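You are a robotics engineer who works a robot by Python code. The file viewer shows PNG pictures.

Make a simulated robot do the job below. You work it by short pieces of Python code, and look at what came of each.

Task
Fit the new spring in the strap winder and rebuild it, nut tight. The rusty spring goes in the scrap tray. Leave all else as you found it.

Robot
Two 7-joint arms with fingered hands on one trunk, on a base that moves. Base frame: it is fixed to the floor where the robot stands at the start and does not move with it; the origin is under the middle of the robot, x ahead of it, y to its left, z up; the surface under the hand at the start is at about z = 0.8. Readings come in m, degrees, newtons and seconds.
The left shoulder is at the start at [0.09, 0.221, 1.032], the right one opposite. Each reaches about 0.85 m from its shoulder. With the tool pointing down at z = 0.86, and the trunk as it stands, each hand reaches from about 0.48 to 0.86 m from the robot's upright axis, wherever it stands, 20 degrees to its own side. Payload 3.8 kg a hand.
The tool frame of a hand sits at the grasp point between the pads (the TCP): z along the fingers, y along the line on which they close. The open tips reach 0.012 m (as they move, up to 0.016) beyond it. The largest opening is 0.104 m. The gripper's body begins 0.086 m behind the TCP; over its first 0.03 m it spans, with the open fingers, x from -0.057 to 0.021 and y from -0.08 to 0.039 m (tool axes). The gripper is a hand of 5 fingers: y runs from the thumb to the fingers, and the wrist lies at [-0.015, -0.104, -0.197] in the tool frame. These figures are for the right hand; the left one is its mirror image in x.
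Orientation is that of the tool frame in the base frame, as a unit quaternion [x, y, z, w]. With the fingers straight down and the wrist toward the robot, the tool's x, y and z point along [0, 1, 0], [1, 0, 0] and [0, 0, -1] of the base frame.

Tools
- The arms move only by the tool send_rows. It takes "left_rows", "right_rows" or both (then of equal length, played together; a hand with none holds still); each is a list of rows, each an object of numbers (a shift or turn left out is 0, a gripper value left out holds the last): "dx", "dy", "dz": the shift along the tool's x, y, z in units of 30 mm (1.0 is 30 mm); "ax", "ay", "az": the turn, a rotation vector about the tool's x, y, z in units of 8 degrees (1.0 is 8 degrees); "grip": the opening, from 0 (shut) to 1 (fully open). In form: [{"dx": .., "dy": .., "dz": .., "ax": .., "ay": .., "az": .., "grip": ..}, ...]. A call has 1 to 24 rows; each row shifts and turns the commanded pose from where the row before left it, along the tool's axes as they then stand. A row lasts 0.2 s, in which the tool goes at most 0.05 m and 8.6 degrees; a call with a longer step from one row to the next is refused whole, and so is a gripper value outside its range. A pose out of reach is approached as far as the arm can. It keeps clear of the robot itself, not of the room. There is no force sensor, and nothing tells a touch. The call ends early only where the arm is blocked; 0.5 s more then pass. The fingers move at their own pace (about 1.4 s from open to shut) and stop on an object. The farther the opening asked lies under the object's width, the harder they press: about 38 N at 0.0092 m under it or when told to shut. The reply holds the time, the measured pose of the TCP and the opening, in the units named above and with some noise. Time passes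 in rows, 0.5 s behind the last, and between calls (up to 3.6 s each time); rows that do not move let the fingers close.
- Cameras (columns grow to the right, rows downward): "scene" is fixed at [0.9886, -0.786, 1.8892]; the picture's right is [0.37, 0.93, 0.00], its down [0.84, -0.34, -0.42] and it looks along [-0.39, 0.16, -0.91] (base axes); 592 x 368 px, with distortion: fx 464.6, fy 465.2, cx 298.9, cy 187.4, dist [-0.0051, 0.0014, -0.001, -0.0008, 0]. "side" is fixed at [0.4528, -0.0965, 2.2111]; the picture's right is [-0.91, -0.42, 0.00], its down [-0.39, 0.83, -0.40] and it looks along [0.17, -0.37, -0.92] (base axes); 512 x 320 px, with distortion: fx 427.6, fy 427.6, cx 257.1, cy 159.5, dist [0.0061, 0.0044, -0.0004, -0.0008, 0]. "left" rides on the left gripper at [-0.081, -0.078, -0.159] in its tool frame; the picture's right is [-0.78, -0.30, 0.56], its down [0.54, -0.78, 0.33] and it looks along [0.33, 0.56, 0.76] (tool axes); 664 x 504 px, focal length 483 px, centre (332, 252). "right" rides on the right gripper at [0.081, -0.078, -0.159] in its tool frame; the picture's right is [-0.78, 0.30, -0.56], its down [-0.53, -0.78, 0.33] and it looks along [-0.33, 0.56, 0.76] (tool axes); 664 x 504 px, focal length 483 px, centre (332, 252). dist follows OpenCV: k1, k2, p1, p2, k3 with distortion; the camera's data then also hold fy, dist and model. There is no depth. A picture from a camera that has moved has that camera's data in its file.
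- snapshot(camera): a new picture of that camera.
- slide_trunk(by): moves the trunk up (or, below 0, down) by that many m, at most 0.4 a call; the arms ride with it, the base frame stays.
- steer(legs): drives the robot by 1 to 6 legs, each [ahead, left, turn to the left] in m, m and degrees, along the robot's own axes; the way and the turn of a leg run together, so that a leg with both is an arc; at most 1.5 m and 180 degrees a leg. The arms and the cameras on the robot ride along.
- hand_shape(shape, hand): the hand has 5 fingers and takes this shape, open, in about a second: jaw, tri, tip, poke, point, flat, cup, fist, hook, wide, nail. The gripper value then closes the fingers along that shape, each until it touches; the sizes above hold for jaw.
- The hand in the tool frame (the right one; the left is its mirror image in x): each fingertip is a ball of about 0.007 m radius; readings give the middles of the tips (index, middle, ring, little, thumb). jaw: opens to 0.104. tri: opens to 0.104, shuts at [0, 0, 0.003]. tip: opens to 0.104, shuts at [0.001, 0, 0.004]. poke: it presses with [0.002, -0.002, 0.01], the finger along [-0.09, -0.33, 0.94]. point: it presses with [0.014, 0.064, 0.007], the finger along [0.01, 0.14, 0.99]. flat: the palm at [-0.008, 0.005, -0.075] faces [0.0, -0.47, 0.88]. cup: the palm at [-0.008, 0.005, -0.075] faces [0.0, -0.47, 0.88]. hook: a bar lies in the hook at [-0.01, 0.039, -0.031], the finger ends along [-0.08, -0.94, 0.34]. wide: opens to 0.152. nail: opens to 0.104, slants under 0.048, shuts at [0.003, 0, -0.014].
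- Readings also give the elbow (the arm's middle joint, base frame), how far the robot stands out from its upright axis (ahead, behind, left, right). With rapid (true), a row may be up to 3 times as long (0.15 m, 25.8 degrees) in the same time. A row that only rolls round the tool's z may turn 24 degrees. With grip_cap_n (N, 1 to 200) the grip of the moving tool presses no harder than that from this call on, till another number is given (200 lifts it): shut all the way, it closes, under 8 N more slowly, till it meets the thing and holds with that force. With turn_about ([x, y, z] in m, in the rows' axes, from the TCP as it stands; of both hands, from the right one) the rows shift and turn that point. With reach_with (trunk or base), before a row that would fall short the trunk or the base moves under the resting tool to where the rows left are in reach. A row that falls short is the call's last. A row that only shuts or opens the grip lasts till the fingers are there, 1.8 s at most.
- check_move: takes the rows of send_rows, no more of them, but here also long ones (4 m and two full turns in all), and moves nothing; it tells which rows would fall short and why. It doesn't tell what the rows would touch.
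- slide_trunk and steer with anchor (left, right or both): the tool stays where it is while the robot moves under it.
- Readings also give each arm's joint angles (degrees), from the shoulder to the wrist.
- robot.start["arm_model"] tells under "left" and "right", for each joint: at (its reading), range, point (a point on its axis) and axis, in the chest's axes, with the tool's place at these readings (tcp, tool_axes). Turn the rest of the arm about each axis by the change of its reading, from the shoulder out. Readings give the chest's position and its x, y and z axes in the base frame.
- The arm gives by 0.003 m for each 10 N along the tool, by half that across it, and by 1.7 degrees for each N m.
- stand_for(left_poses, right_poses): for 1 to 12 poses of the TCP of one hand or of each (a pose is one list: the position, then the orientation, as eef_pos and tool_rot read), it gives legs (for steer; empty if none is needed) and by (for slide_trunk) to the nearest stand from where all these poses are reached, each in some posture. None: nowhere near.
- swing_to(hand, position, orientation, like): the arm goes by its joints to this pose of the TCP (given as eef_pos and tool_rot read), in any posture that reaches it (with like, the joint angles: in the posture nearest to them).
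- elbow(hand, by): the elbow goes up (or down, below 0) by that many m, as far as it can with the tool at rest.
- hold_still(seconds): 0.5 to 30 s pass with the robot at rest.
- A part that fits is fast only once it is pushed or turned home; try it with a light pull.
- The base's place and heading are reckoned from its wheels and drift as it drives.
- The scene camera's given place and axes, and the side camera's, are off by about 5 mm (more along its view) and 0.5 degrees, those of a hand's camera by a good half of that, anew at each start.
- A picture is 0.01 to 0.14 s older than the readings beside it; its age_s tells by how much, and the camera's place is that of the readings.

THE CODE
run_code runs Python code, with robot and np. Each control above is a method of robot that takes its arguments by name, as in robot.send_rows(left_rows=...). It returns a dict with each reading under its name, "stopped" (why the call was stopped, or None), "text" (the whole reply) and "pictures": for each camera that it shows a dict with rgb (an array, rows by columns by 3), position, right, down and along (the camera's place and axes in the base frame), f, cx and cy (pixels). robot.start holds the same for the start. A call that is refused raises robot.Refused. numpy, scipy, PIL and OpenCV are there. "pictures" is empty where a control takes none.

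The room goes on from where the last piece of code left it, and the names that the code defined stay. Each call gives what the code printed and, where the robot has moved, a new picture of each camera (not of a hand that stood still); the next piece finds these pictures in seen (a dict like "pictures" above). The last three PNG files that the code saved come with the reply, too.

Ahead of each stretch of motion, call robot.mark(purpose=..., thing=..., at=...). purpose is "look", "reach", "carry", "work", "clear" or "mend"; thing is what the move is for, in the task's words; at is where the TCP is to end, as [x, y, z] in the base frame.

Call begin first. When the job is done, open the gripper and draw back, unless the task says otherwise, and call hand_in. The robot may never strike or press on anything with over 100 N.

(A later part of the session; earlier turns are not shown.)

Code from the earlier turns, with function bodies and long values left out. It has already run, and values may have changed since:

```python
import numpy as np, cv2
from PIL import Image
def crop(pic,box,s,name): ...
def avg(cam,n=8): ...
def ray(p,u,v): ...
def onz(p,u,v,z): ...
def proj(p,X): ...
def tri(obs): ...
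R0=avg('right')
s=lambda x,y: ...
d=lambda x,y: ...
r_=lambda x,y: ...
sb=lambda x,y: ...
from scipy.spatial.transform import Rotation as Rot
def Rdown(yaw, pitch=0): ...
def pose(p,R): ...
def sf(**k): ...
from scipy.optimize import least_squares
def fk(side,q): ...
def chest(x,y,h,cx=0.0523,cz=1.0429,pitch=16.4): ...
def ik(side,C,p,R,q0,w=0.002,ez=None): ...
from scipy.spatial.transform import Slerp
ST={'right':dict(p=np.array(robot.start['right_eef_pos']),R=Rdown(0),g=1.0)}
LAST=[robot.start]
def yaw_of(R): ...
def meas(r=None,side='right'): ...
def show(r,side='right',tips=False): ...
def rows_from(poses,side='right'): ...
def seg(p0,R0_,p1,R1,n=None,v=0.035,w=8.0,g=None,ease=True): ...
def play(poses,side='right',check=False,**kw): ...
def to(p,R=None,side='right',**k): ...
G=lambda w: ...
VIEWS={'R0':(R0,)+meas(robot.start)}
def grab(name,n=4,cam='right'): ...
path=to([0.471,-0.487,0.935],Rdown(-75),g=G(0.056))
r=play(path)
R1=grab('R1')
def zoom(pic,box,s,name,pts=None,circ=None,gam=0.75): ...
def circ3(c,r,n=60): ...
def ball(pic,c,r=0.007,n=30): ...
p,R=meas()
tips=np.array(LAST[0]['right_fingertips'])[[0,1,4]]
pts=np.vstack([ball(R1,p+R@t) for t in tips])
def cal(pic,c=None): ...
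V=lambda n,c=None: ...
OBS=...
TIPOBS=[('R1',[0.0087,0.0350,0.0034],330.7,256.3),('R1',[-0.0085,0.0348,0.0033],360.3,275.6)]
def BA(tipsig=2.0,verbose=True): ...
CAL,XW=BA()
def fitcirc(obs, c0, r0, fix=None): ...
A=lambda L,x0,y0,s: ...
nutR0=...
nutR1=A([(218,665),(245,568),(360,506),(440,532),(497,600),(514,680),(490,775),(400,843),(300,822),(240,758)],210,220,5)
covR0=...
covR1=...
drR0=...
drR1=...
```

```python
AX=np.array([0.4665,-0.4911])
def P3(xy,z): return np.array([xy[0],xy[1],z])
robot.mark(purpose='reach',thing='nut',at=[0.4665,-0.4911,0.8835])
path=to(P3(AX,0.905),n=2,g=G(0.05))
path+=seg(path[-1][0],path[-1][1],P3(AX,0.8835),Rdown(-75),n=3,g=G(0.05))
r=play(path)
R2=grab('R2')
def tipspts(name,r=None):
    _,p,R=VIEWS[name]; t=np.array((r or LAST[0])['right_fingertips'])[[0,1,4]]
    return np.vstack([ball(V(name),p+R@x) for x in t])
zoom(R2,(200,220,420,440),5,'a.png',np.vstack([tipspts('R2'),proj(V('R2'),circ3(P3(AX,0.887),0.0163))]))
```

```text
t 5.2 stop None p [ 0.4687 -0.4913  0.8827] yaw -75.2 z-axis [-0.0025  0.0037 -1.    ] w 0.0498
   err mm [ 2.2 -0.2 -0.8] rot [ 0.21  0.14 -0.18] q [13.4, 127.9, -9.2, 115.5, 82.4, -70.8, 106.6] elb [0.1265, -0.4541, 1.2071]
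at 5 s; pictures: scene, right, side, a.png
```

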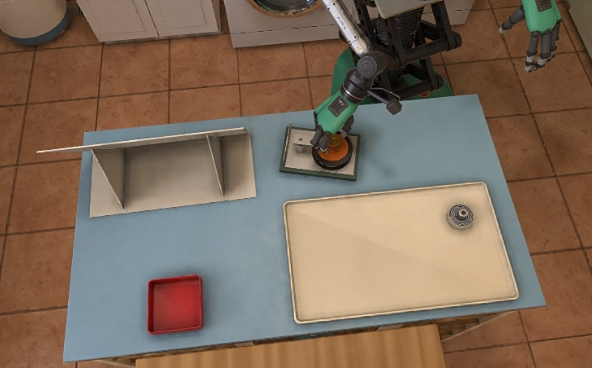

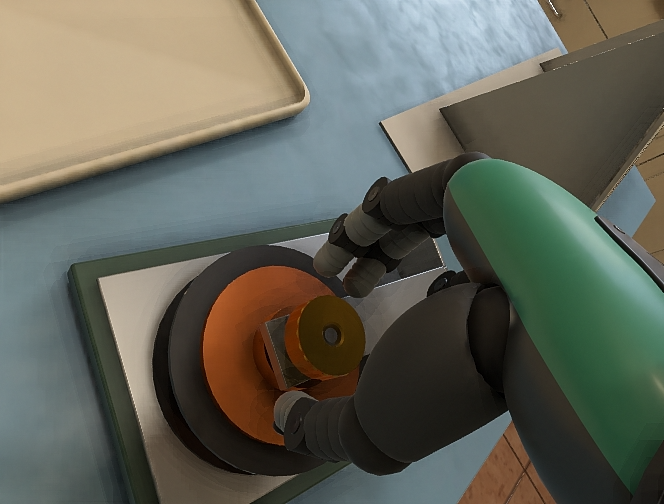

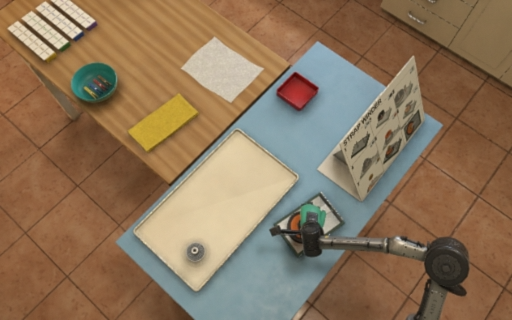

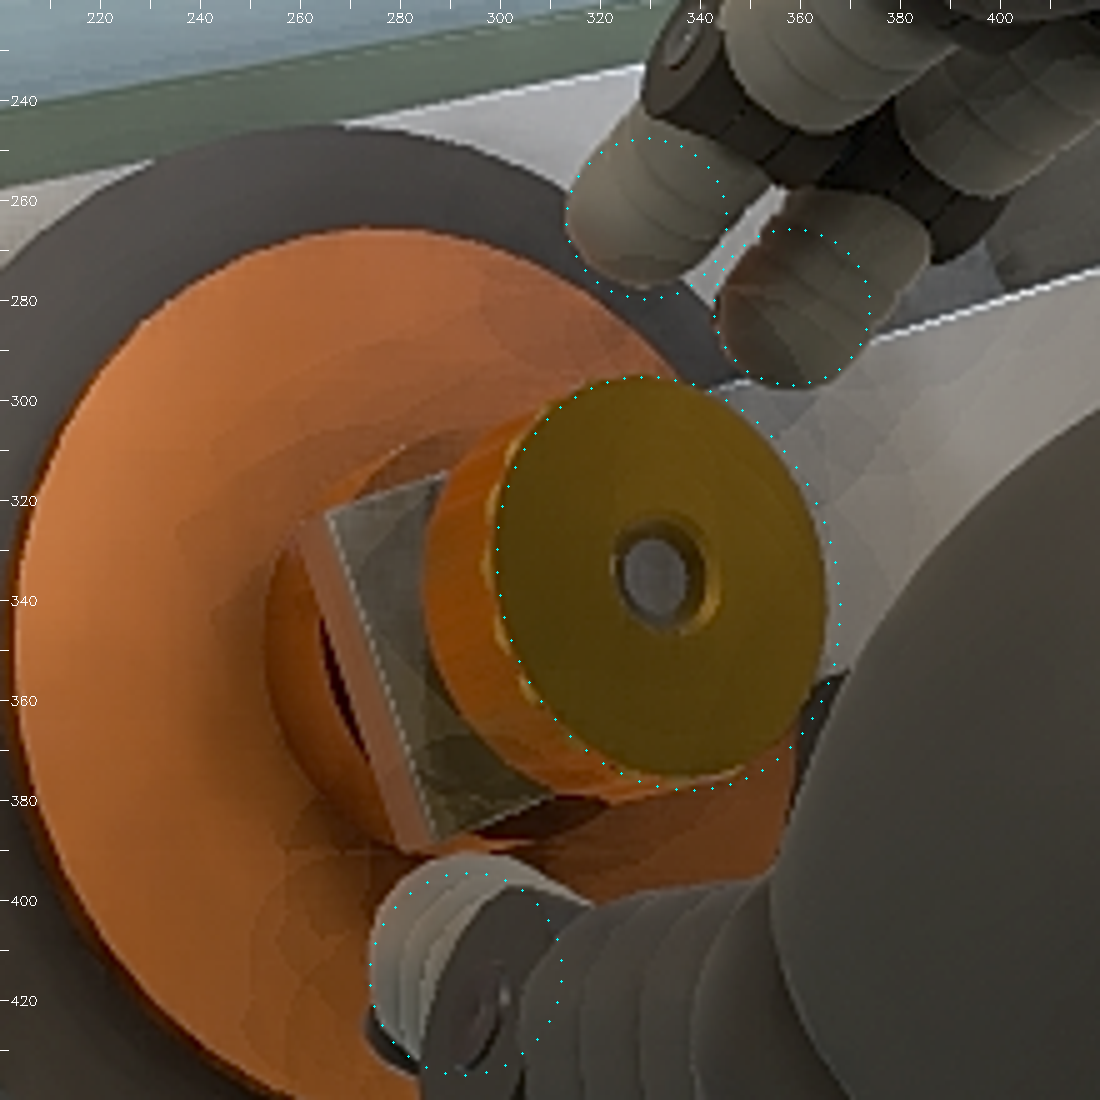

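```python
def sync(side='right',rot=False):
    p,R=meas(None,side); ST[side]['p']=p
    if rot: ST[side]['R']=R
def hold(n=1,g=None,side='right'): return [(ST[side]['p'],ST[side]['R'],g)]*n
sync()
path=to(P3(AX,0.8832),n=1,g=G(0.04)); path+=[(path[-1][0],path[-1][1],0.0)]
r=play(path); print(r['right_fingertips'])
R3=grab('R3')
robot.mark(purpose='work',thing='nut',at=[0.4665,-0.4911,0.8835])
r=play(to(ST['right']['p'],Rdown(-45),n=4)); print(r['right_fingertips'])
R4=grab('R4')
def model(name,zn=0.887): return np.vstack([proj(V(name),circ3(P3(AX,zn),0.0163)),proj(V(name),circ3(P3(AX,0.8505),0.0402)),proj(V(name),np.array(list(XW.values())))])
zoom(R3,(200,220,420,440),4,'a.png',np.vstack([tipspts('R3'),model('R3')]))
zoom(R4,(40,150,440,504),3,'b.png',np.vstack([tipspts('R4'),model('R4')]))
```

```text
t 7.8 stop None p [ 0.4655 -0.4905  0.8829] yaw -75.1 z-axis [-0.0003  0.002  -1.    ] w 0.0213
   err mm [-1.   0.6 -0.3] rot [ 0.11  0.01 -0.05] q [14.4, 127.9, -10.0, 116.3, 82.2, -70.9, 106.7] elb [0.1249, -0.4538, 1.207]
[[0.0088, 0.0184, 0.004], [-0.0095, 0.0163, 0.0041], [-0.0252, -0.0057, -0.0637], [-0.0358, -0.0077, -0.0686], [-0.0012, -0.0193, 0.0023]]
t 9.1 stop None p [ 0.4653 -0.4907  0.8837] yaw -44.6 z-axis [ 0.0015 -0.0037 -1.    ] w 0.0214
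   err mm [-1.2  0.4  0.5] rot [-0.21 -0.09  0.39] q [31.8, 126.2, -26.5, 120.9, 78.0, -52.0, 77.5] elb [0.0749, -0.4637, 1.1951]
[[0.0004, 0.0204, 0.0035], [-0.0098, 0.016, 0.0029], [-0.0254, -0.0044, -0.0656], [-0.0366, -0.0055, -0.0706], [0.0018, -0.0198, 0.0018]]
at 9 s; pictures: scene, right, side, a.png, b.png
```

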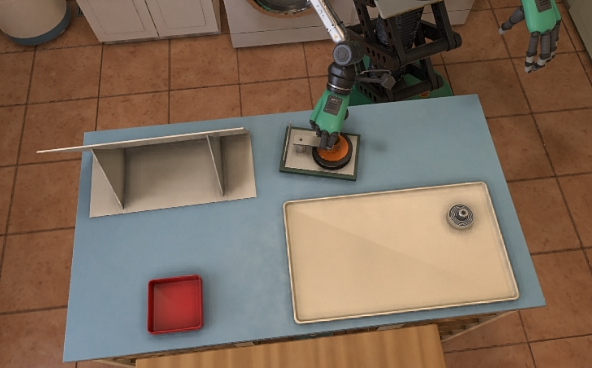

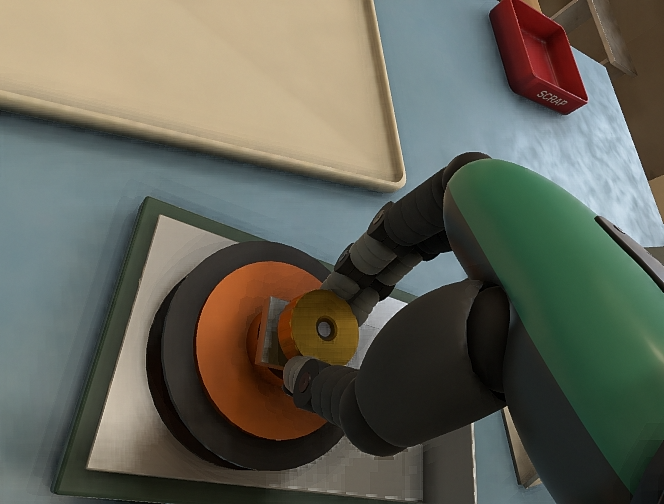

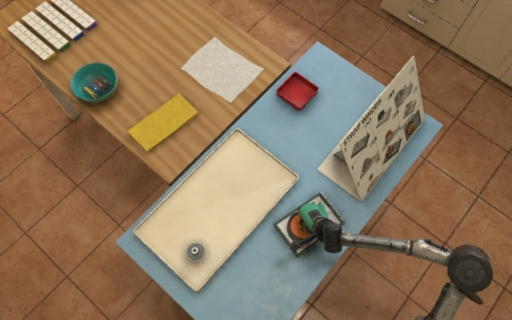

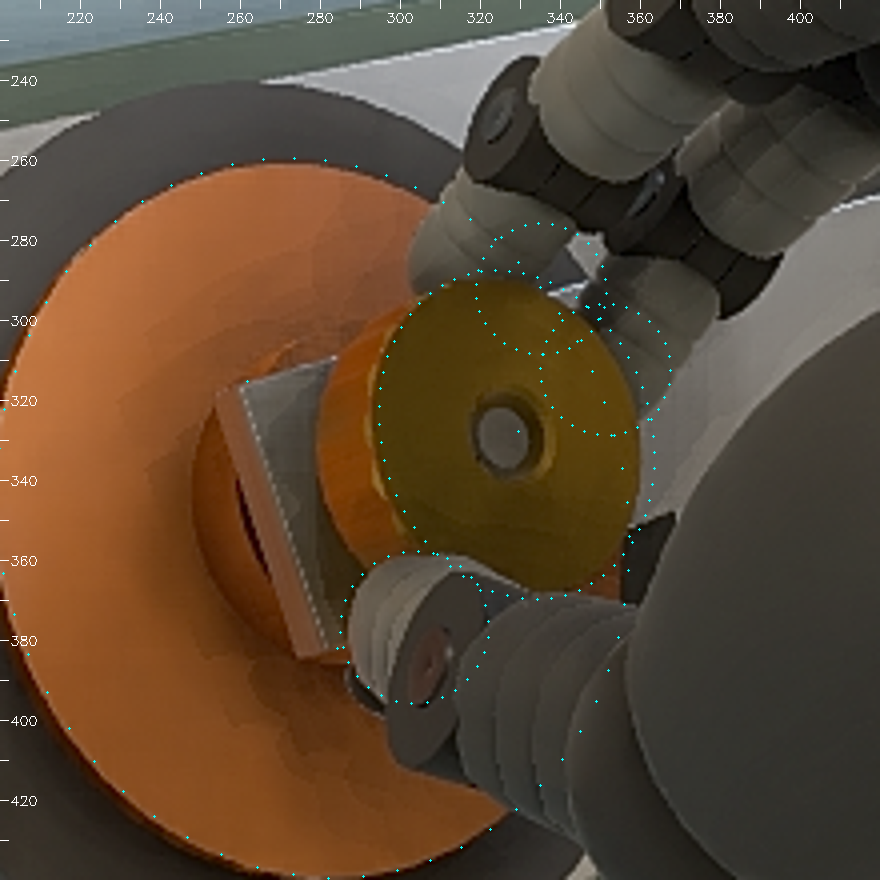

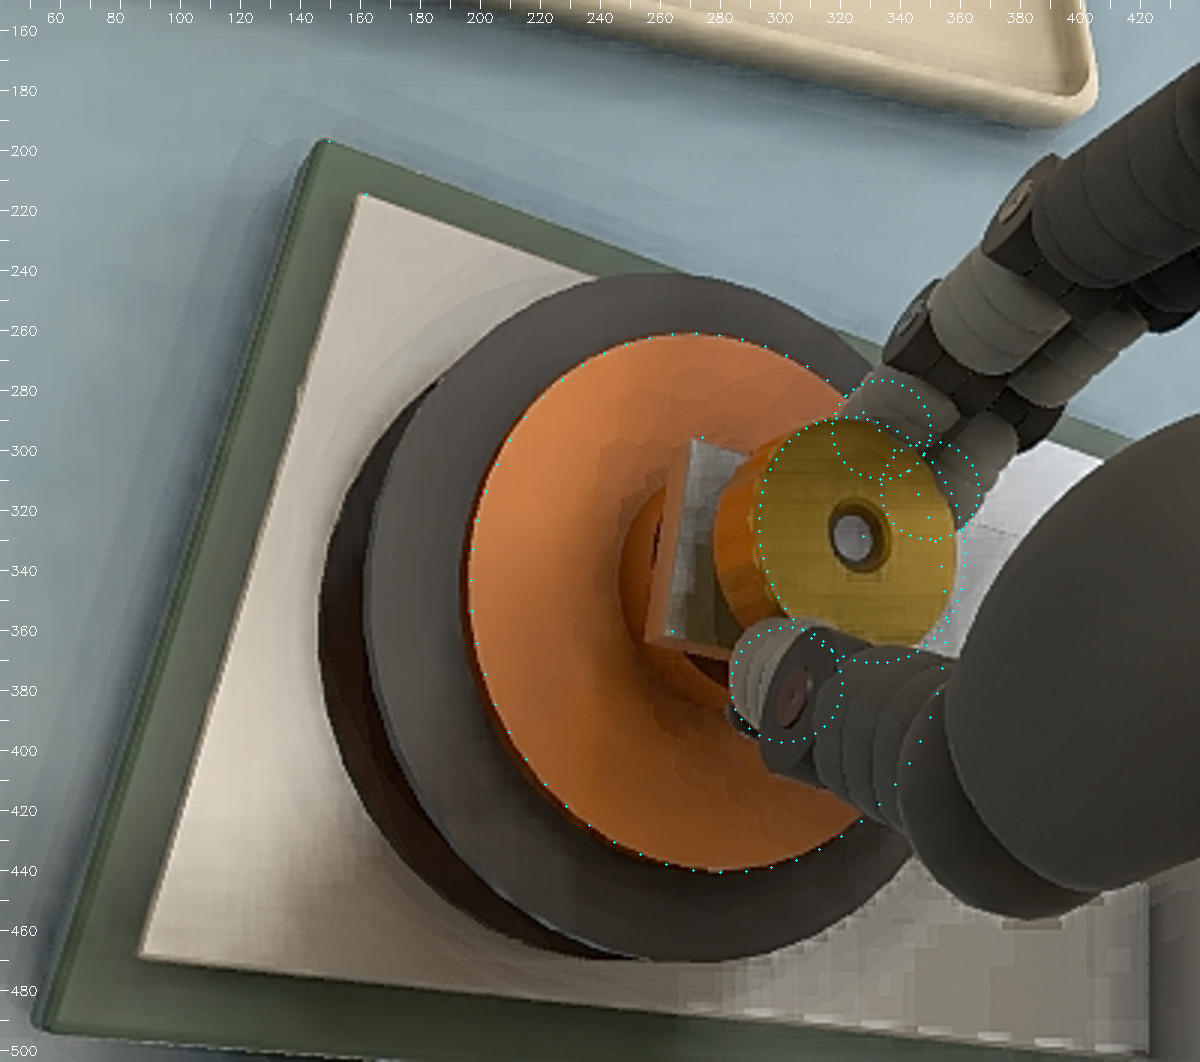

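```python
r=play(to(ST['right']['p']+[0,0,0.0002],Rdown(10),n=5)); print(r['right_fingertips'])
R5=grab('R5')
im=[zoom(VIEWS[n][0],(270,270,380,390),5,None,gam=0.6) for n in ('R3','R4','R5')]
Image.fromarray(np.hstack(im)).save('a.png')
zoom(R5,(40,150,440,504),3,'b.png',np.vstack([tipspts('R5'),model('R5')]))
```

```text
t 10.7 stop None p [ 0.4662 -0.4958  0.8836] yaw 10.1 z-axis [ 0.0056  0.0005 -1.    ] w 0.0174
   err mm [-0.3 -4.7  0.2] rot [ 0.03 -0.32  0.07] q [57.5, 114.5, -47.0, 108.0, 115.5, -44.9, -14.9] elb [0.0388, -0.4957, 1.1198]
[[0.0124, 0.0197, 0.004], [-0.0139, 0.0092, 0.0003], [-0.0254, -0.0044, -0.0656], [-0.0366, -0.0055, -0.0706], [-0.0071, -0.0142, -0.0003]]
at 11 s; pictures: scene, right, side, a.png, b.png
```

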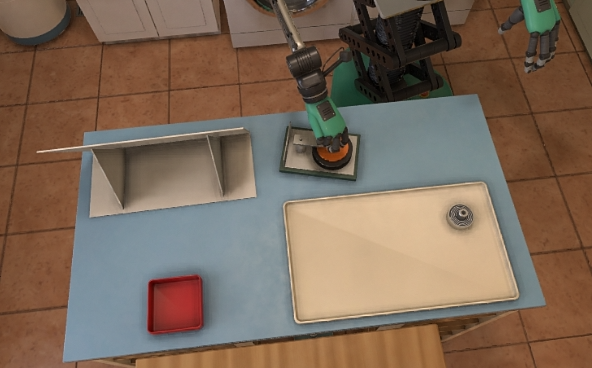

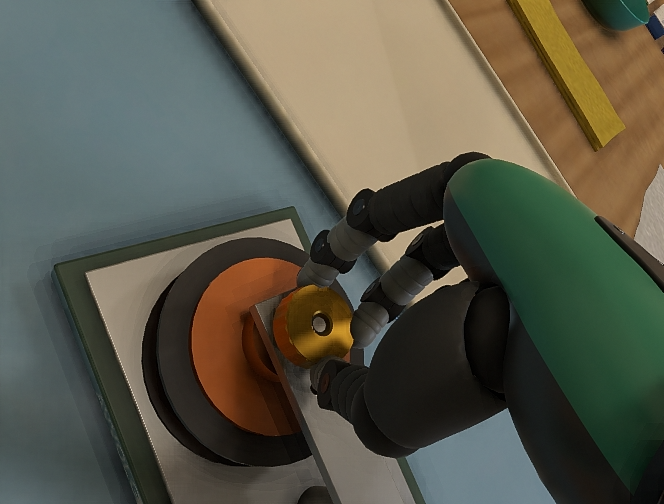

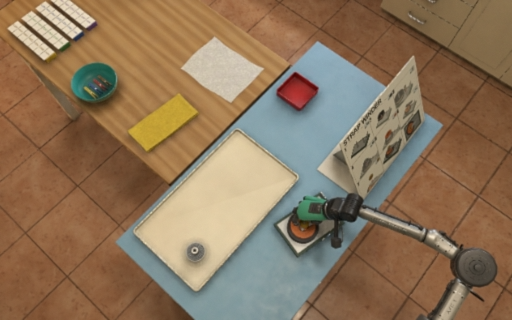

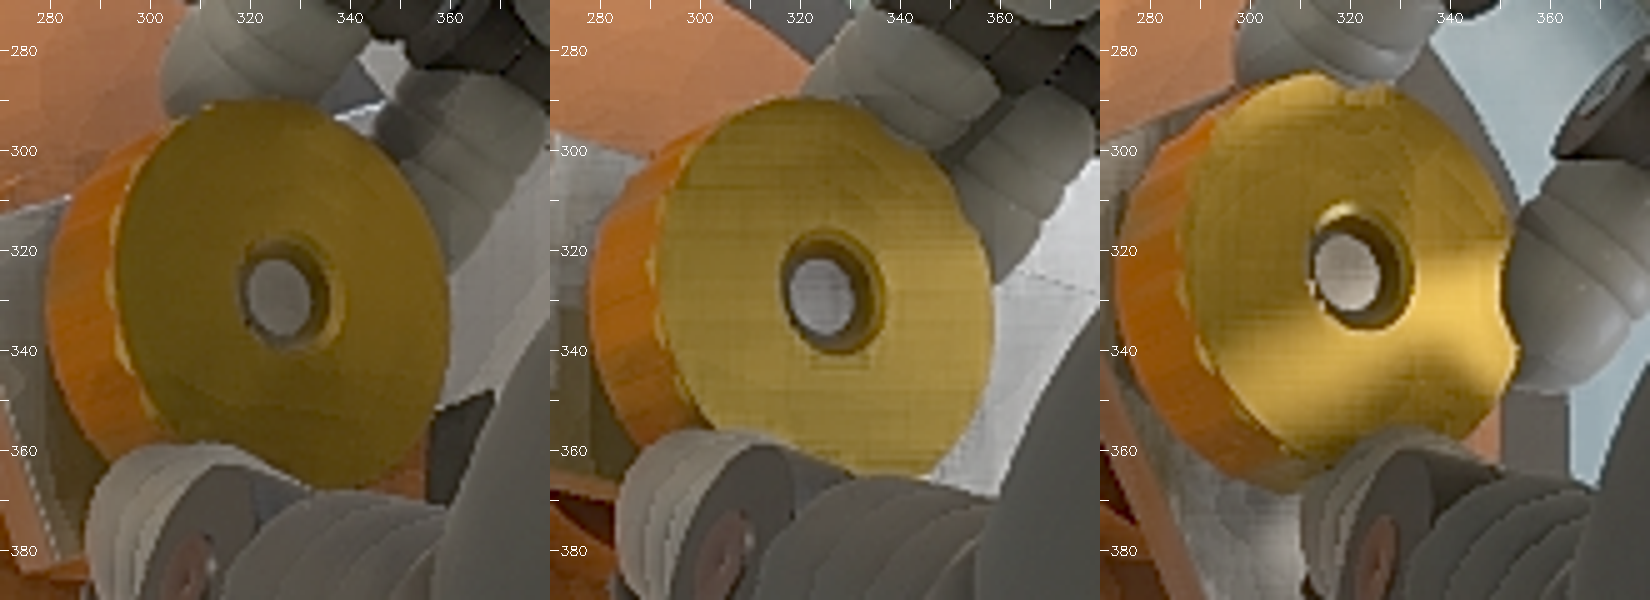

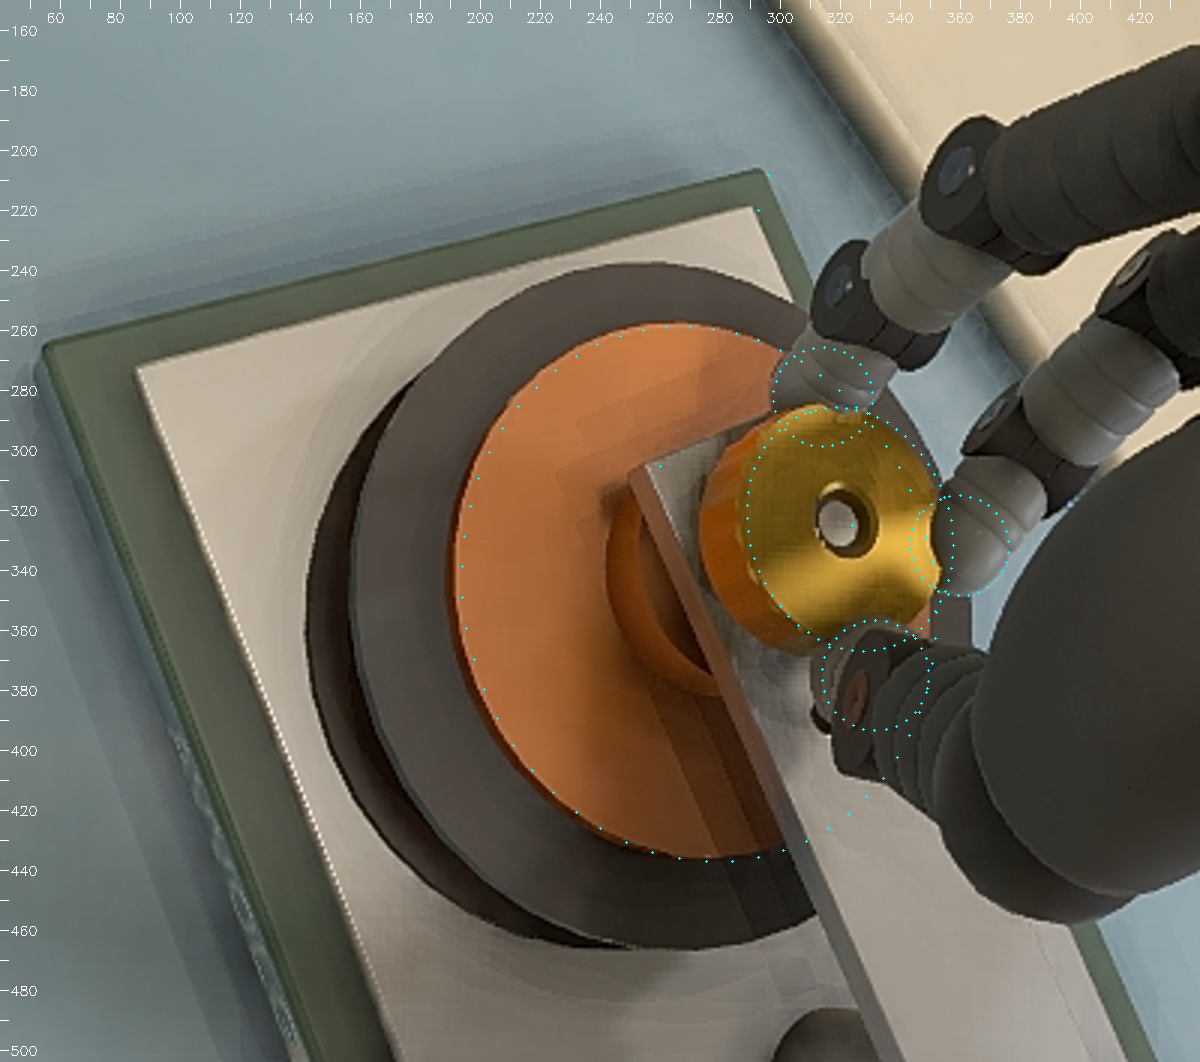

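```python
r=play(hold(1,G(0.05))); print(r['right_fingertips'])
R6=grab('R6')
zoom(R6,(200,220,420,440),5,'a.png',np.vstack([tipspts('R6'),model('R6')]))
```

```text
t 12.4 stop None p [ 0.4636 -0.4897  0.8853] yaw 10.1 z-axis [ 0.0028  0.0002 -1.    ] w 0.0508
   err mm [-2.9  1.4  1.9] rot [ 0.01 -0.16  0.07] q [57.3, 114.8, -46.7, 108.6, 115.3, -45.1, -14.1] elb [0.0377, -0.4952, 1.123]
[[0.0087, 0.0315, 0.0038], [-0.0083, 0.0316, 0.0043], [-0.0251, -0.0077, -0.0561], [-0.0363, -0.0083, -0.0628], [-0.0007, -0.0329, 0.0033]]
at 12 s; pictures: scene, right, side, a.png
```

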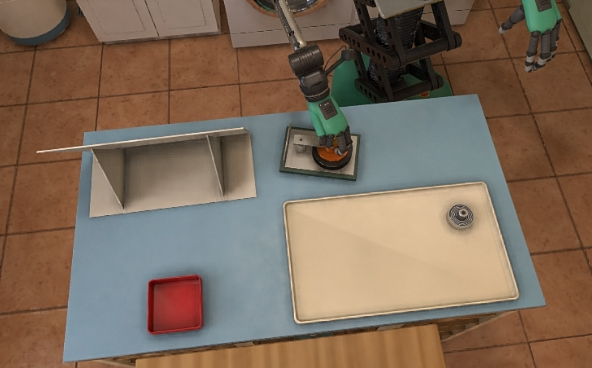

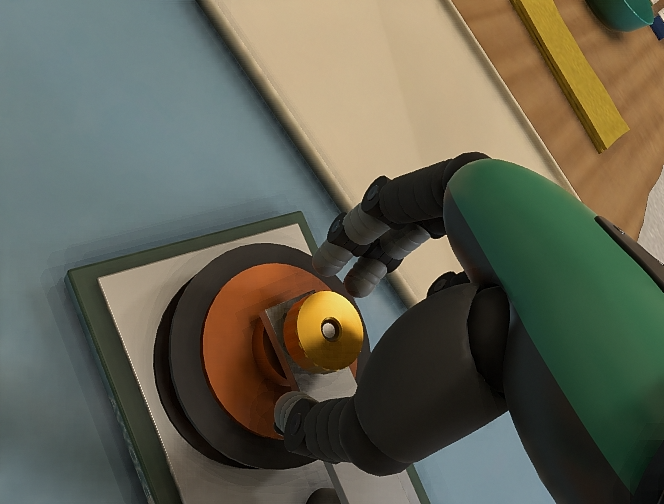

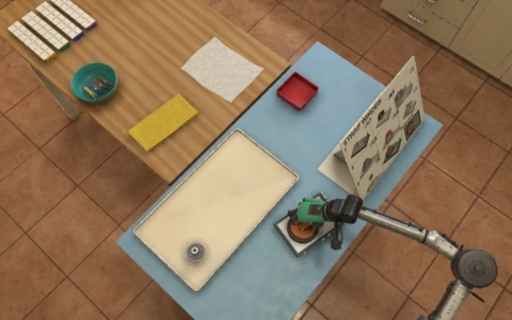

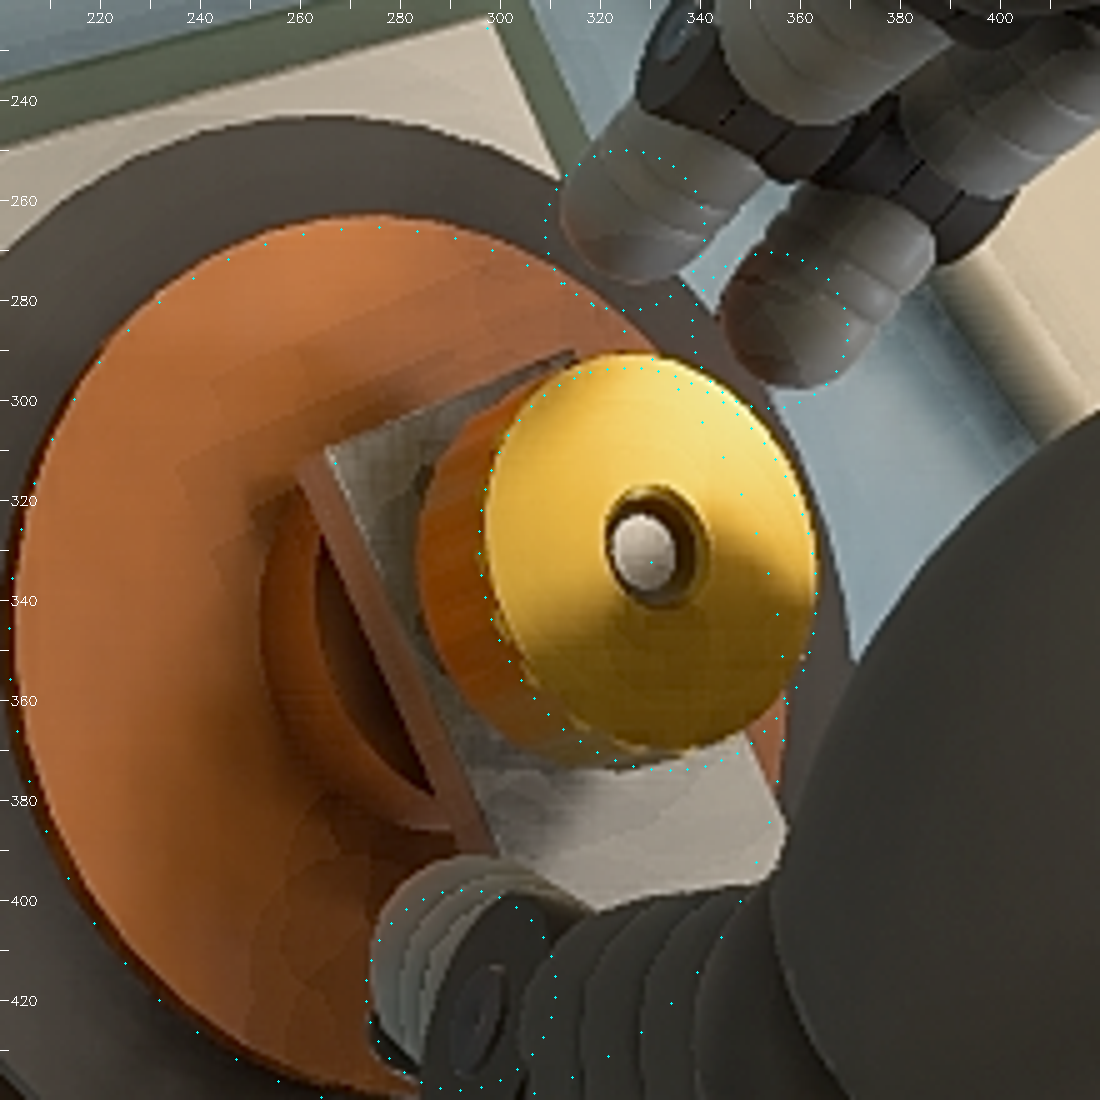

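```python
ST['right']['p']=ST['right']['p']+[-0.0022,0.0002,0.0008]
# mount of the camera from readings that came with pictures
pc=r['pictures']['right']; p,R=meas(r)
print(R.T@(pc['position']-p), R.T@np.array([pc['right'],pc['down'],pc['along']]).T)
for i in range(4):
    q=robot.snapshot(camera='right')['pictures']['right']; print(q['position'],q['along'])
def spin(xy,z0,z1,y0,y1,step=15,g=None):
    n=int(np.ceil(abs(y1-y0)/step))+1; w=np.ones(n); w[0]=w[-1]=0.5; ts=np.cumsum(w)/w.sum()
    return [(P3(xy,z0+(z1-z0)*t),Rdown(y0+(y1-y0)*t),g) for t in ts]
robot.mark(purpose='work',thing='nut',at=[0.4665,-0.4911,0.883])
print(robot.check_move(right_rows=[dict(az=-65/8)])['text'])
path=to(P3(AX,0.883),Rdown(3),n=1,g=G(0.046))+spin(AX,0.883,0.883,3,-75,step=20,g=G(0.046))
path+=[(path[-1][0],path[-1][1],None),(path[-1][0],path[-1][1],0.0)]
r=play(path,grip_cap_n=12); print(r['right_fingertips'])
R7=grab('R7')
r=play(spin(AX,0.883,0.883,-75,0)); print(r['right_fingertips'])
R8=grab('R8')
im=[zoom(VIEWS[n][0],(270,270,380,390),5,None,gam=0.6) for n in ('R7','R8')]
Image.fromarray(np.hstack(im)).save('a.png')
```

```text
Traceback (most recent call last):
  File "code13", line 4, in <module>
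    pc=r['pictures']['right']; p,R=meas(r)
       ~~~~~~~~~~~~~^^^^^^^^^
KeyError: 'right'
at 12 s; pictures: none, as the robot has not moved
```

```python
print(ST['right']['p'], r['pictures'].keys())
pc=robot.start['pictures']['right']; p,R=meas(robot.start)
print(R.T@(pc['position']-p), R.T@np.array([pc['right'],pc['down'],pc['along']]).T)
for i in range(4):
    q=robot.snapshot(camera='right')['pictures']['right']; print(q['position'],q['along'])
def spin(xy,z0,z1,y0,y1,step=15,g=None):
    n=int(np.ceil(abs(y1-y0)/step))+1; w=np.ones(n); w[0]=w[-1]=0.5; ts=np.cumsum(w)/w.sum()
    return [(P3(xy,z0+(z1-z0)*t),Rdown(y0+(y1-y0)*t),g) for t in ts]
robot.mark(purpose='work',thing='nut',at=[0.4665,-0.4911,0.883])
path=to(P3(AX,0.883),Rdown(3),n=1,g=G(0.046))+spin(AX,0.883,0.883,3,-75,step=20,g=G(0.046))
path+=[(path[-1][0],path[-1][1],None),(path[-1][0],path[-1][1],0.0)]
r=play(path,grip_cap_n=12); print(r['right_fingertips'])
R7=grab('R7')
r=play(spin(AX,0.883,0.883,-75,0)); print(r['right_fingertips'])
R8=grab('R8')
im=[zoom(VIEWS[n][0],(270,270,380,390),5,None,gam=0.6) for n in ('R7','R8')]
Image.fromarray(np.hstack(im)).save('a.png')
```

```text
[ 0.4643 -0.4909  0.8842] dict_keys([])
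[ 0.0825 -0.078  -0.1602] [[-0.7756 -0.5343 -0.3361]
 [ 0.2944 -0.7772  0.5561]
 [-0.5583  0.3324  0.7601]]
[ 0.3727 -0.4233  1.0462] [ 0.6076 -0.2316 -0.7597]
[ 0.3727 -0.4233  1.0462] [ 0.6076 -0.2316 -0.7597]
[ 0.3727 -0.4233  1.0462] [ 0.6076 -0.2316 -0.7597]
[ 0.3727 -0.4233  1.0462] [ 0.6076 -0.2316 -0.7597]
t 15.7 stop None p [ 0.4656 -0.4914  0.8821] yaw -74.8 z-axis [ 0.0042 -0.0015 -1.    ] w 0.0262
   err mm [-0.9 -0.3 -0.9] rot [-0.08 -0.24  0.17] q [13.8, 128.9, -10.2, 116.2, 82.5, -69.8, 107.0] elb [0.1263, -0.4507, 1.2091]
[[0.009, 0.0179, 0.0034], [-0.0086, 0.0179, 0.0043], [-0.0247, -0.0072, -0.0612], [-0.036, -0.0067, -0.0664], [0.0003, -0.0214, 0.0024]]
t 17.4 stop None p [ 0.4675 -0.4917  0.8839] yaw 0.2 z-axis [ 0.0014  0.0014 -1.    ] w 0.023
   err mm [ 1.  -0.6  0.9] rot [ 0.08 -0.08  0.16] q [51.4, 118.0, -43.4, 111.9, 108.1, -40.4, 2.5] elb [0.0433, -0.4861, 1.1413]
[[0.009, 0.0179, 0.0034], [-0.0072, 0.0182, 0.0042], [-0.0248, -0.0036, -0.0648], [-0.0361, -0.0057, -0.0694], [-0.0001, -0.0213, 0.0032]]
at 17 s; pictures: scene, right, side, a.png
```

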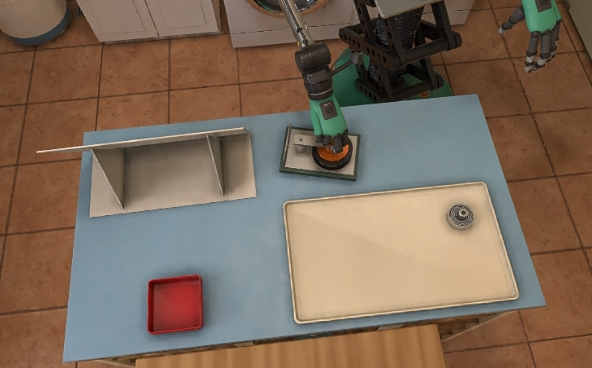

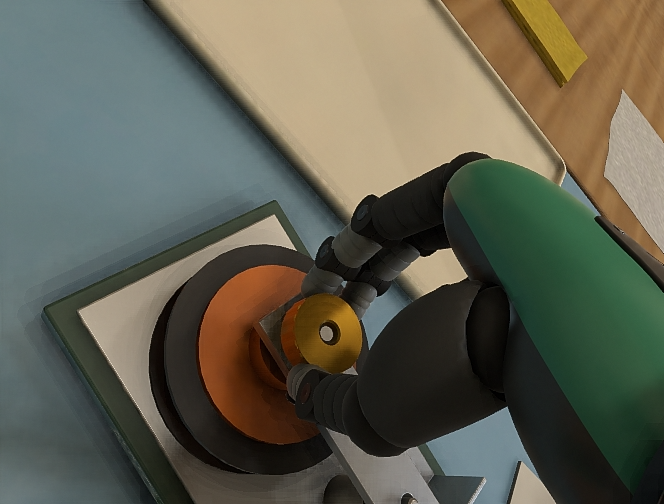

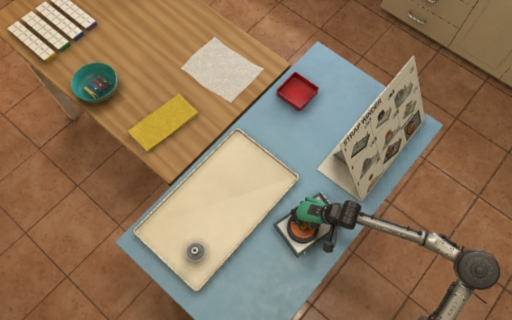

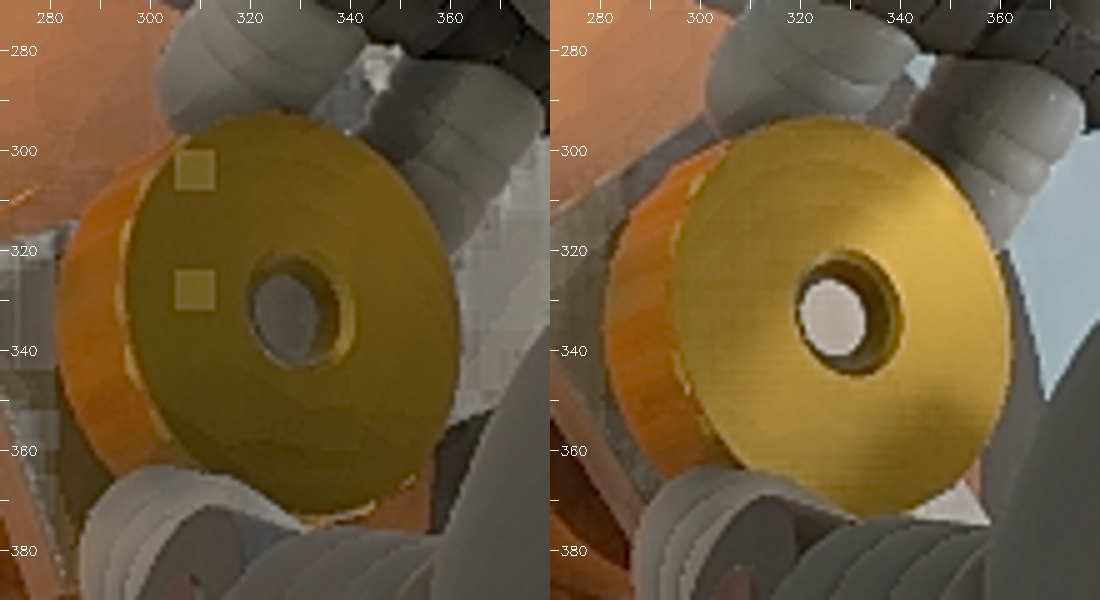

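```python
r=play(spin(AX,0.883,0.8838,0,70)); print(r['right_fingertips'])
R9=grab('R9',1)
MR=np.array([[-0.78,0.30,-0.56],[-0.53,-0.78,0.33],[-0.33,0.56,0.76]]).T
for n,(pc,p,R) in VIEWS.items():
    Rc=np.array([pc['right'],pc['down'],pc['along']]).T
    print(n,R.T@(pc['position']-p),np.round(np.degrees(Rot.from_matrix(R.T@Rc@MR.T).as_rotvec()),2))
im=[zoom(VIEWS[n][0],(270,270,380,390),5,None,gam=0.6) for n in ('R8','R9')]
Image.fromarray(np.hstack(im)).save('a.png')
zoom(R9,(40,150,440,504),3,'b.png',np.vstack([tipspts('R9'),model('R9')]))
```

```text
t 19.1 stop None p [ 0.4678 -0.4917  0.884 ] yaw 70.0 z-axis [ 0.0039 -0.0007 -1.    ] w 0.023
   err mm [ 1.3 -0.6  0.2] rot [-0.04 -0.23 -0.04] q [66.1, 87.0, -39.6, 78.8, 122.3, -91.2, -75.9] elb [0.1318, -0.5115, 1.0344]
[[0.009, 0.0179, 0.0034], [-0.0072, 0.0182, 0.0042], [-0.0248, -0.0036, -0.0648], [-0.0361, -0.0057, -0.0694], [0.001, -0.0211, 0.0033]]
R0 [ 0.0825 -0.078  -0.1602] [-0.07 -0.17  0.08]
R1 [ 0.0808 -0.079  -0.1597] [-0.08  0.08  0.06]
R2 [ 0.0807 -0.0791 -0.1595] [-0.12 -0.01 -0.1 ]
R3 [ 0.0809 -0.079  -0.1596] [ 0.01 -0.04 -0.  ]
R4 [ 0.0808 -0.0781 -0.1597] [-0.01 -0.06  0.17]
R5 [ 0.083  -0.0795 -0.1611] [-0.05 -0.02  0.01]
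R6 [ 0.0812 -0.0774 -0.1611] [-0.01 -0.05  0.03]
R7 [ 0.0818 -0.0779 -0.1607] [ 0.08 -0.16  0.13]
R8 [ 0.0823 -0.0791 -0.1604] [ 0.   -0.06 -0.03]
R9 [ 0.0814 -0.0781 -0.1589] [-0.01 -0.08  0.  ]
at 19 s; pictures: scene, right, side, a.png, b.png
```

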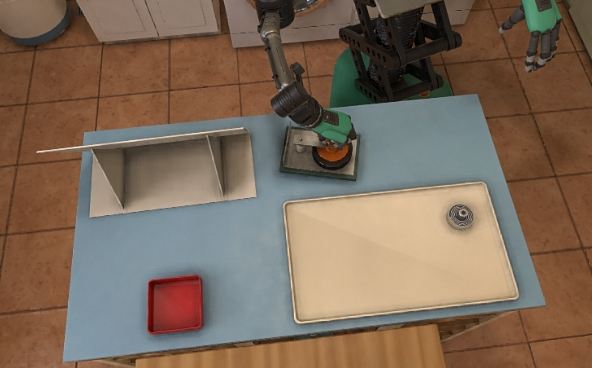

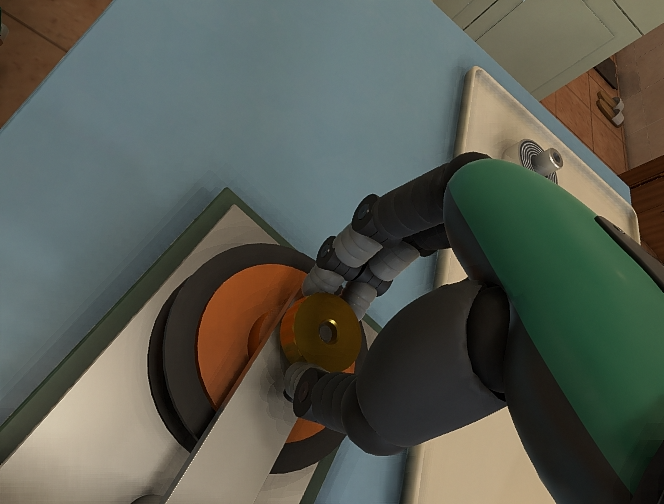

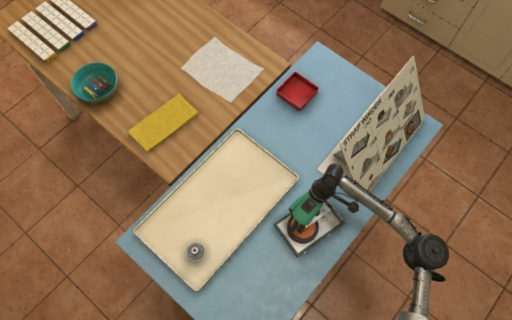

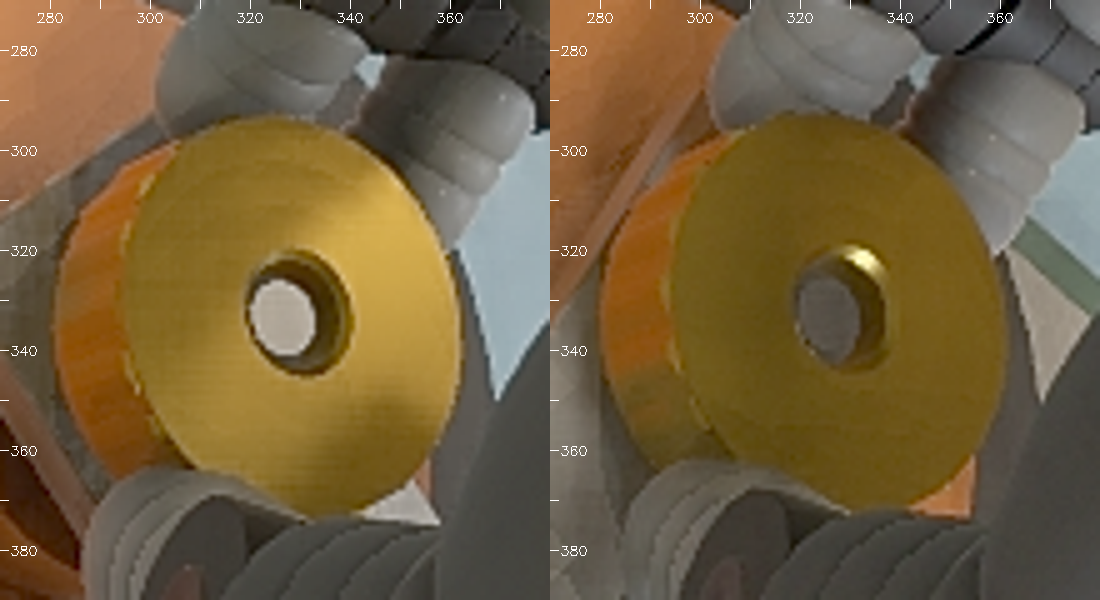

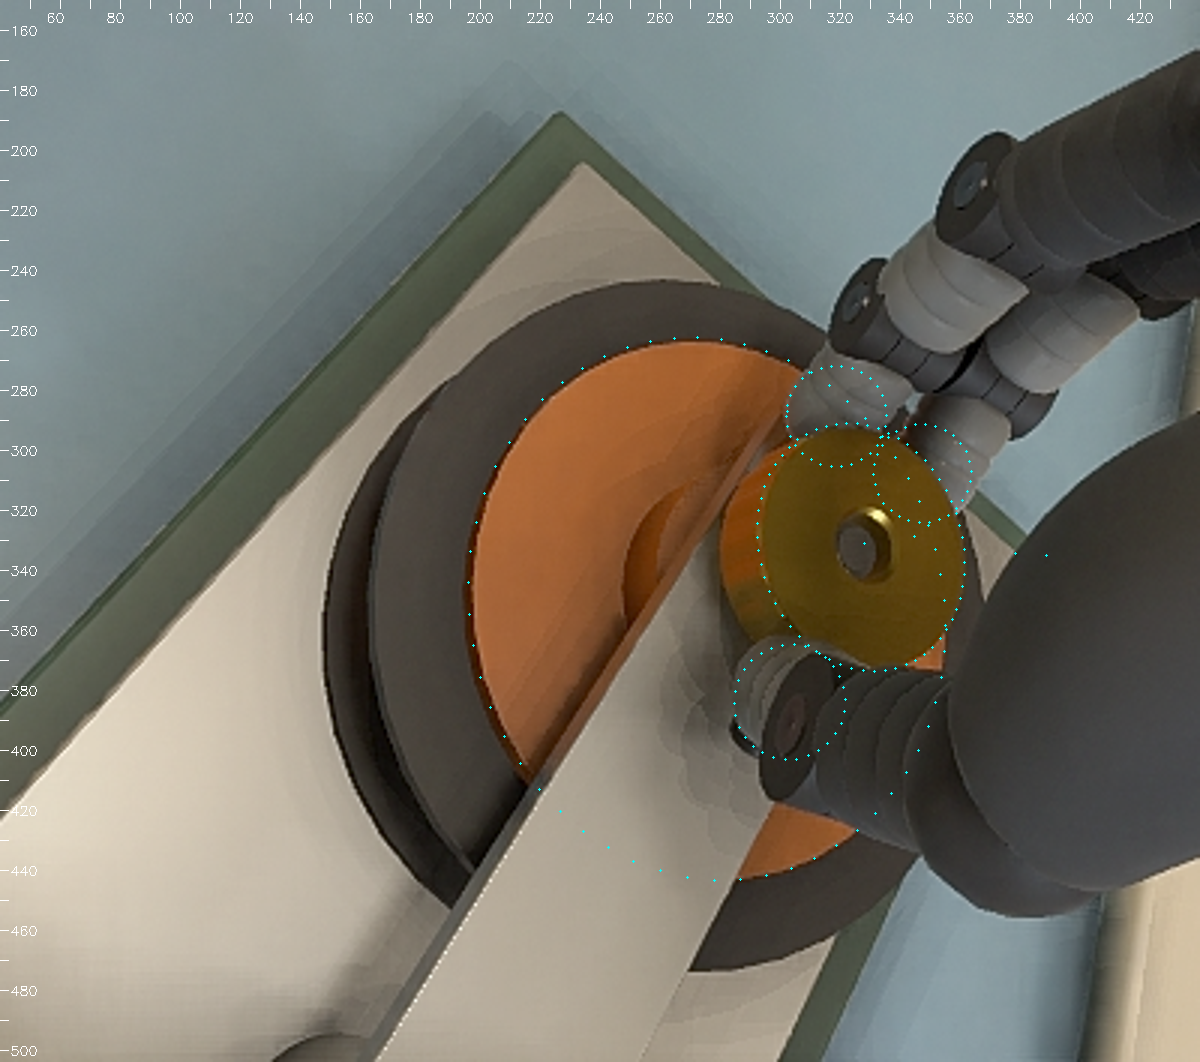

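```python
def regrip(z,y0=70,y1=-75,w=0.044,cap=12):
    p=ST['right']['p']
    path=hold(1,G(w))+spin(AX,p[2],p[2],y0,y1,step=22)
    path+=[(P3(AX,z),path[-1][1],None),(P3(AX,z),path[-1][1],0.0)]
    r=play(path,grip_cap_n=cap); print(r['right_fingertips']); return r
regrip(0.8835)
R10=grab('R10',1)
r=play(spin(AX,0.8835,0.8835,-75,-75+1e-3)[:0]+spin(AX,0.8835,0.8835,-75,55,step=18)+to(P3(AX,0.8835),Rdown(55),n=1)[:0]+seg(P3(AX,0.8835),Rdown(55),P3(AX,0.887),Rdown(70),n=2)); print(r['right_fingertips'])
R11=grab('R11',1)
im=[zoom(VIEWS[n][0],(270,270,380,390),5,None,gam=0.6) for n in ('R9','R10','R11')]
Image.fromarray(np.hstack(im)).save('a.png')
```

```text
t 24.0 stop None p [ 0.4674 -0.4916  0.884 ] yaw -74.7 z-axis [-0.0017 -0.0022 -1.    ] w 0.0242
   err mm [ 0.9 -0.5  0.5] rot [-0.13  0.1   0.29] q [13.4, 130.6, -10.4, 116.0, 83.8, -68.5, 106.9] elb [0.1304, -0.4467, 1.2153]
[[0.0092, 0.0195, 0.0042], [-0.0096, 0.0192, 0.0042], [-0.0251, -0.0063, -0.0597], [-0.036, -0.0066, -0.0667], [0.0007, -0.0207, 0.0025]]
t 26.7 stop None p [ 0.4665 -0.4921  0.8848] yaw 70.0 z-axis [-0.0036  0.0027 -1.    ] w 0.0226
   err mm [ 0.  -1.  -2.2] rot [ 0.15  0.21 -0.04] q [66.0, 86.8, -38.6, 78.6, 122.1, -92.1, -75.4] elb [0.132, -0.5133, 1.0266]
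[[0.0092, 0.0183, 0.0037], [-0.0082, 0.0179, 0.0049], [-0.0242, -0.003, -0.0664], [-0.0369, -0.0051, -0.0702], [0.0007, -0.0207, 0.0025]]
at 27 s; pictures: scene, side, a.png
```

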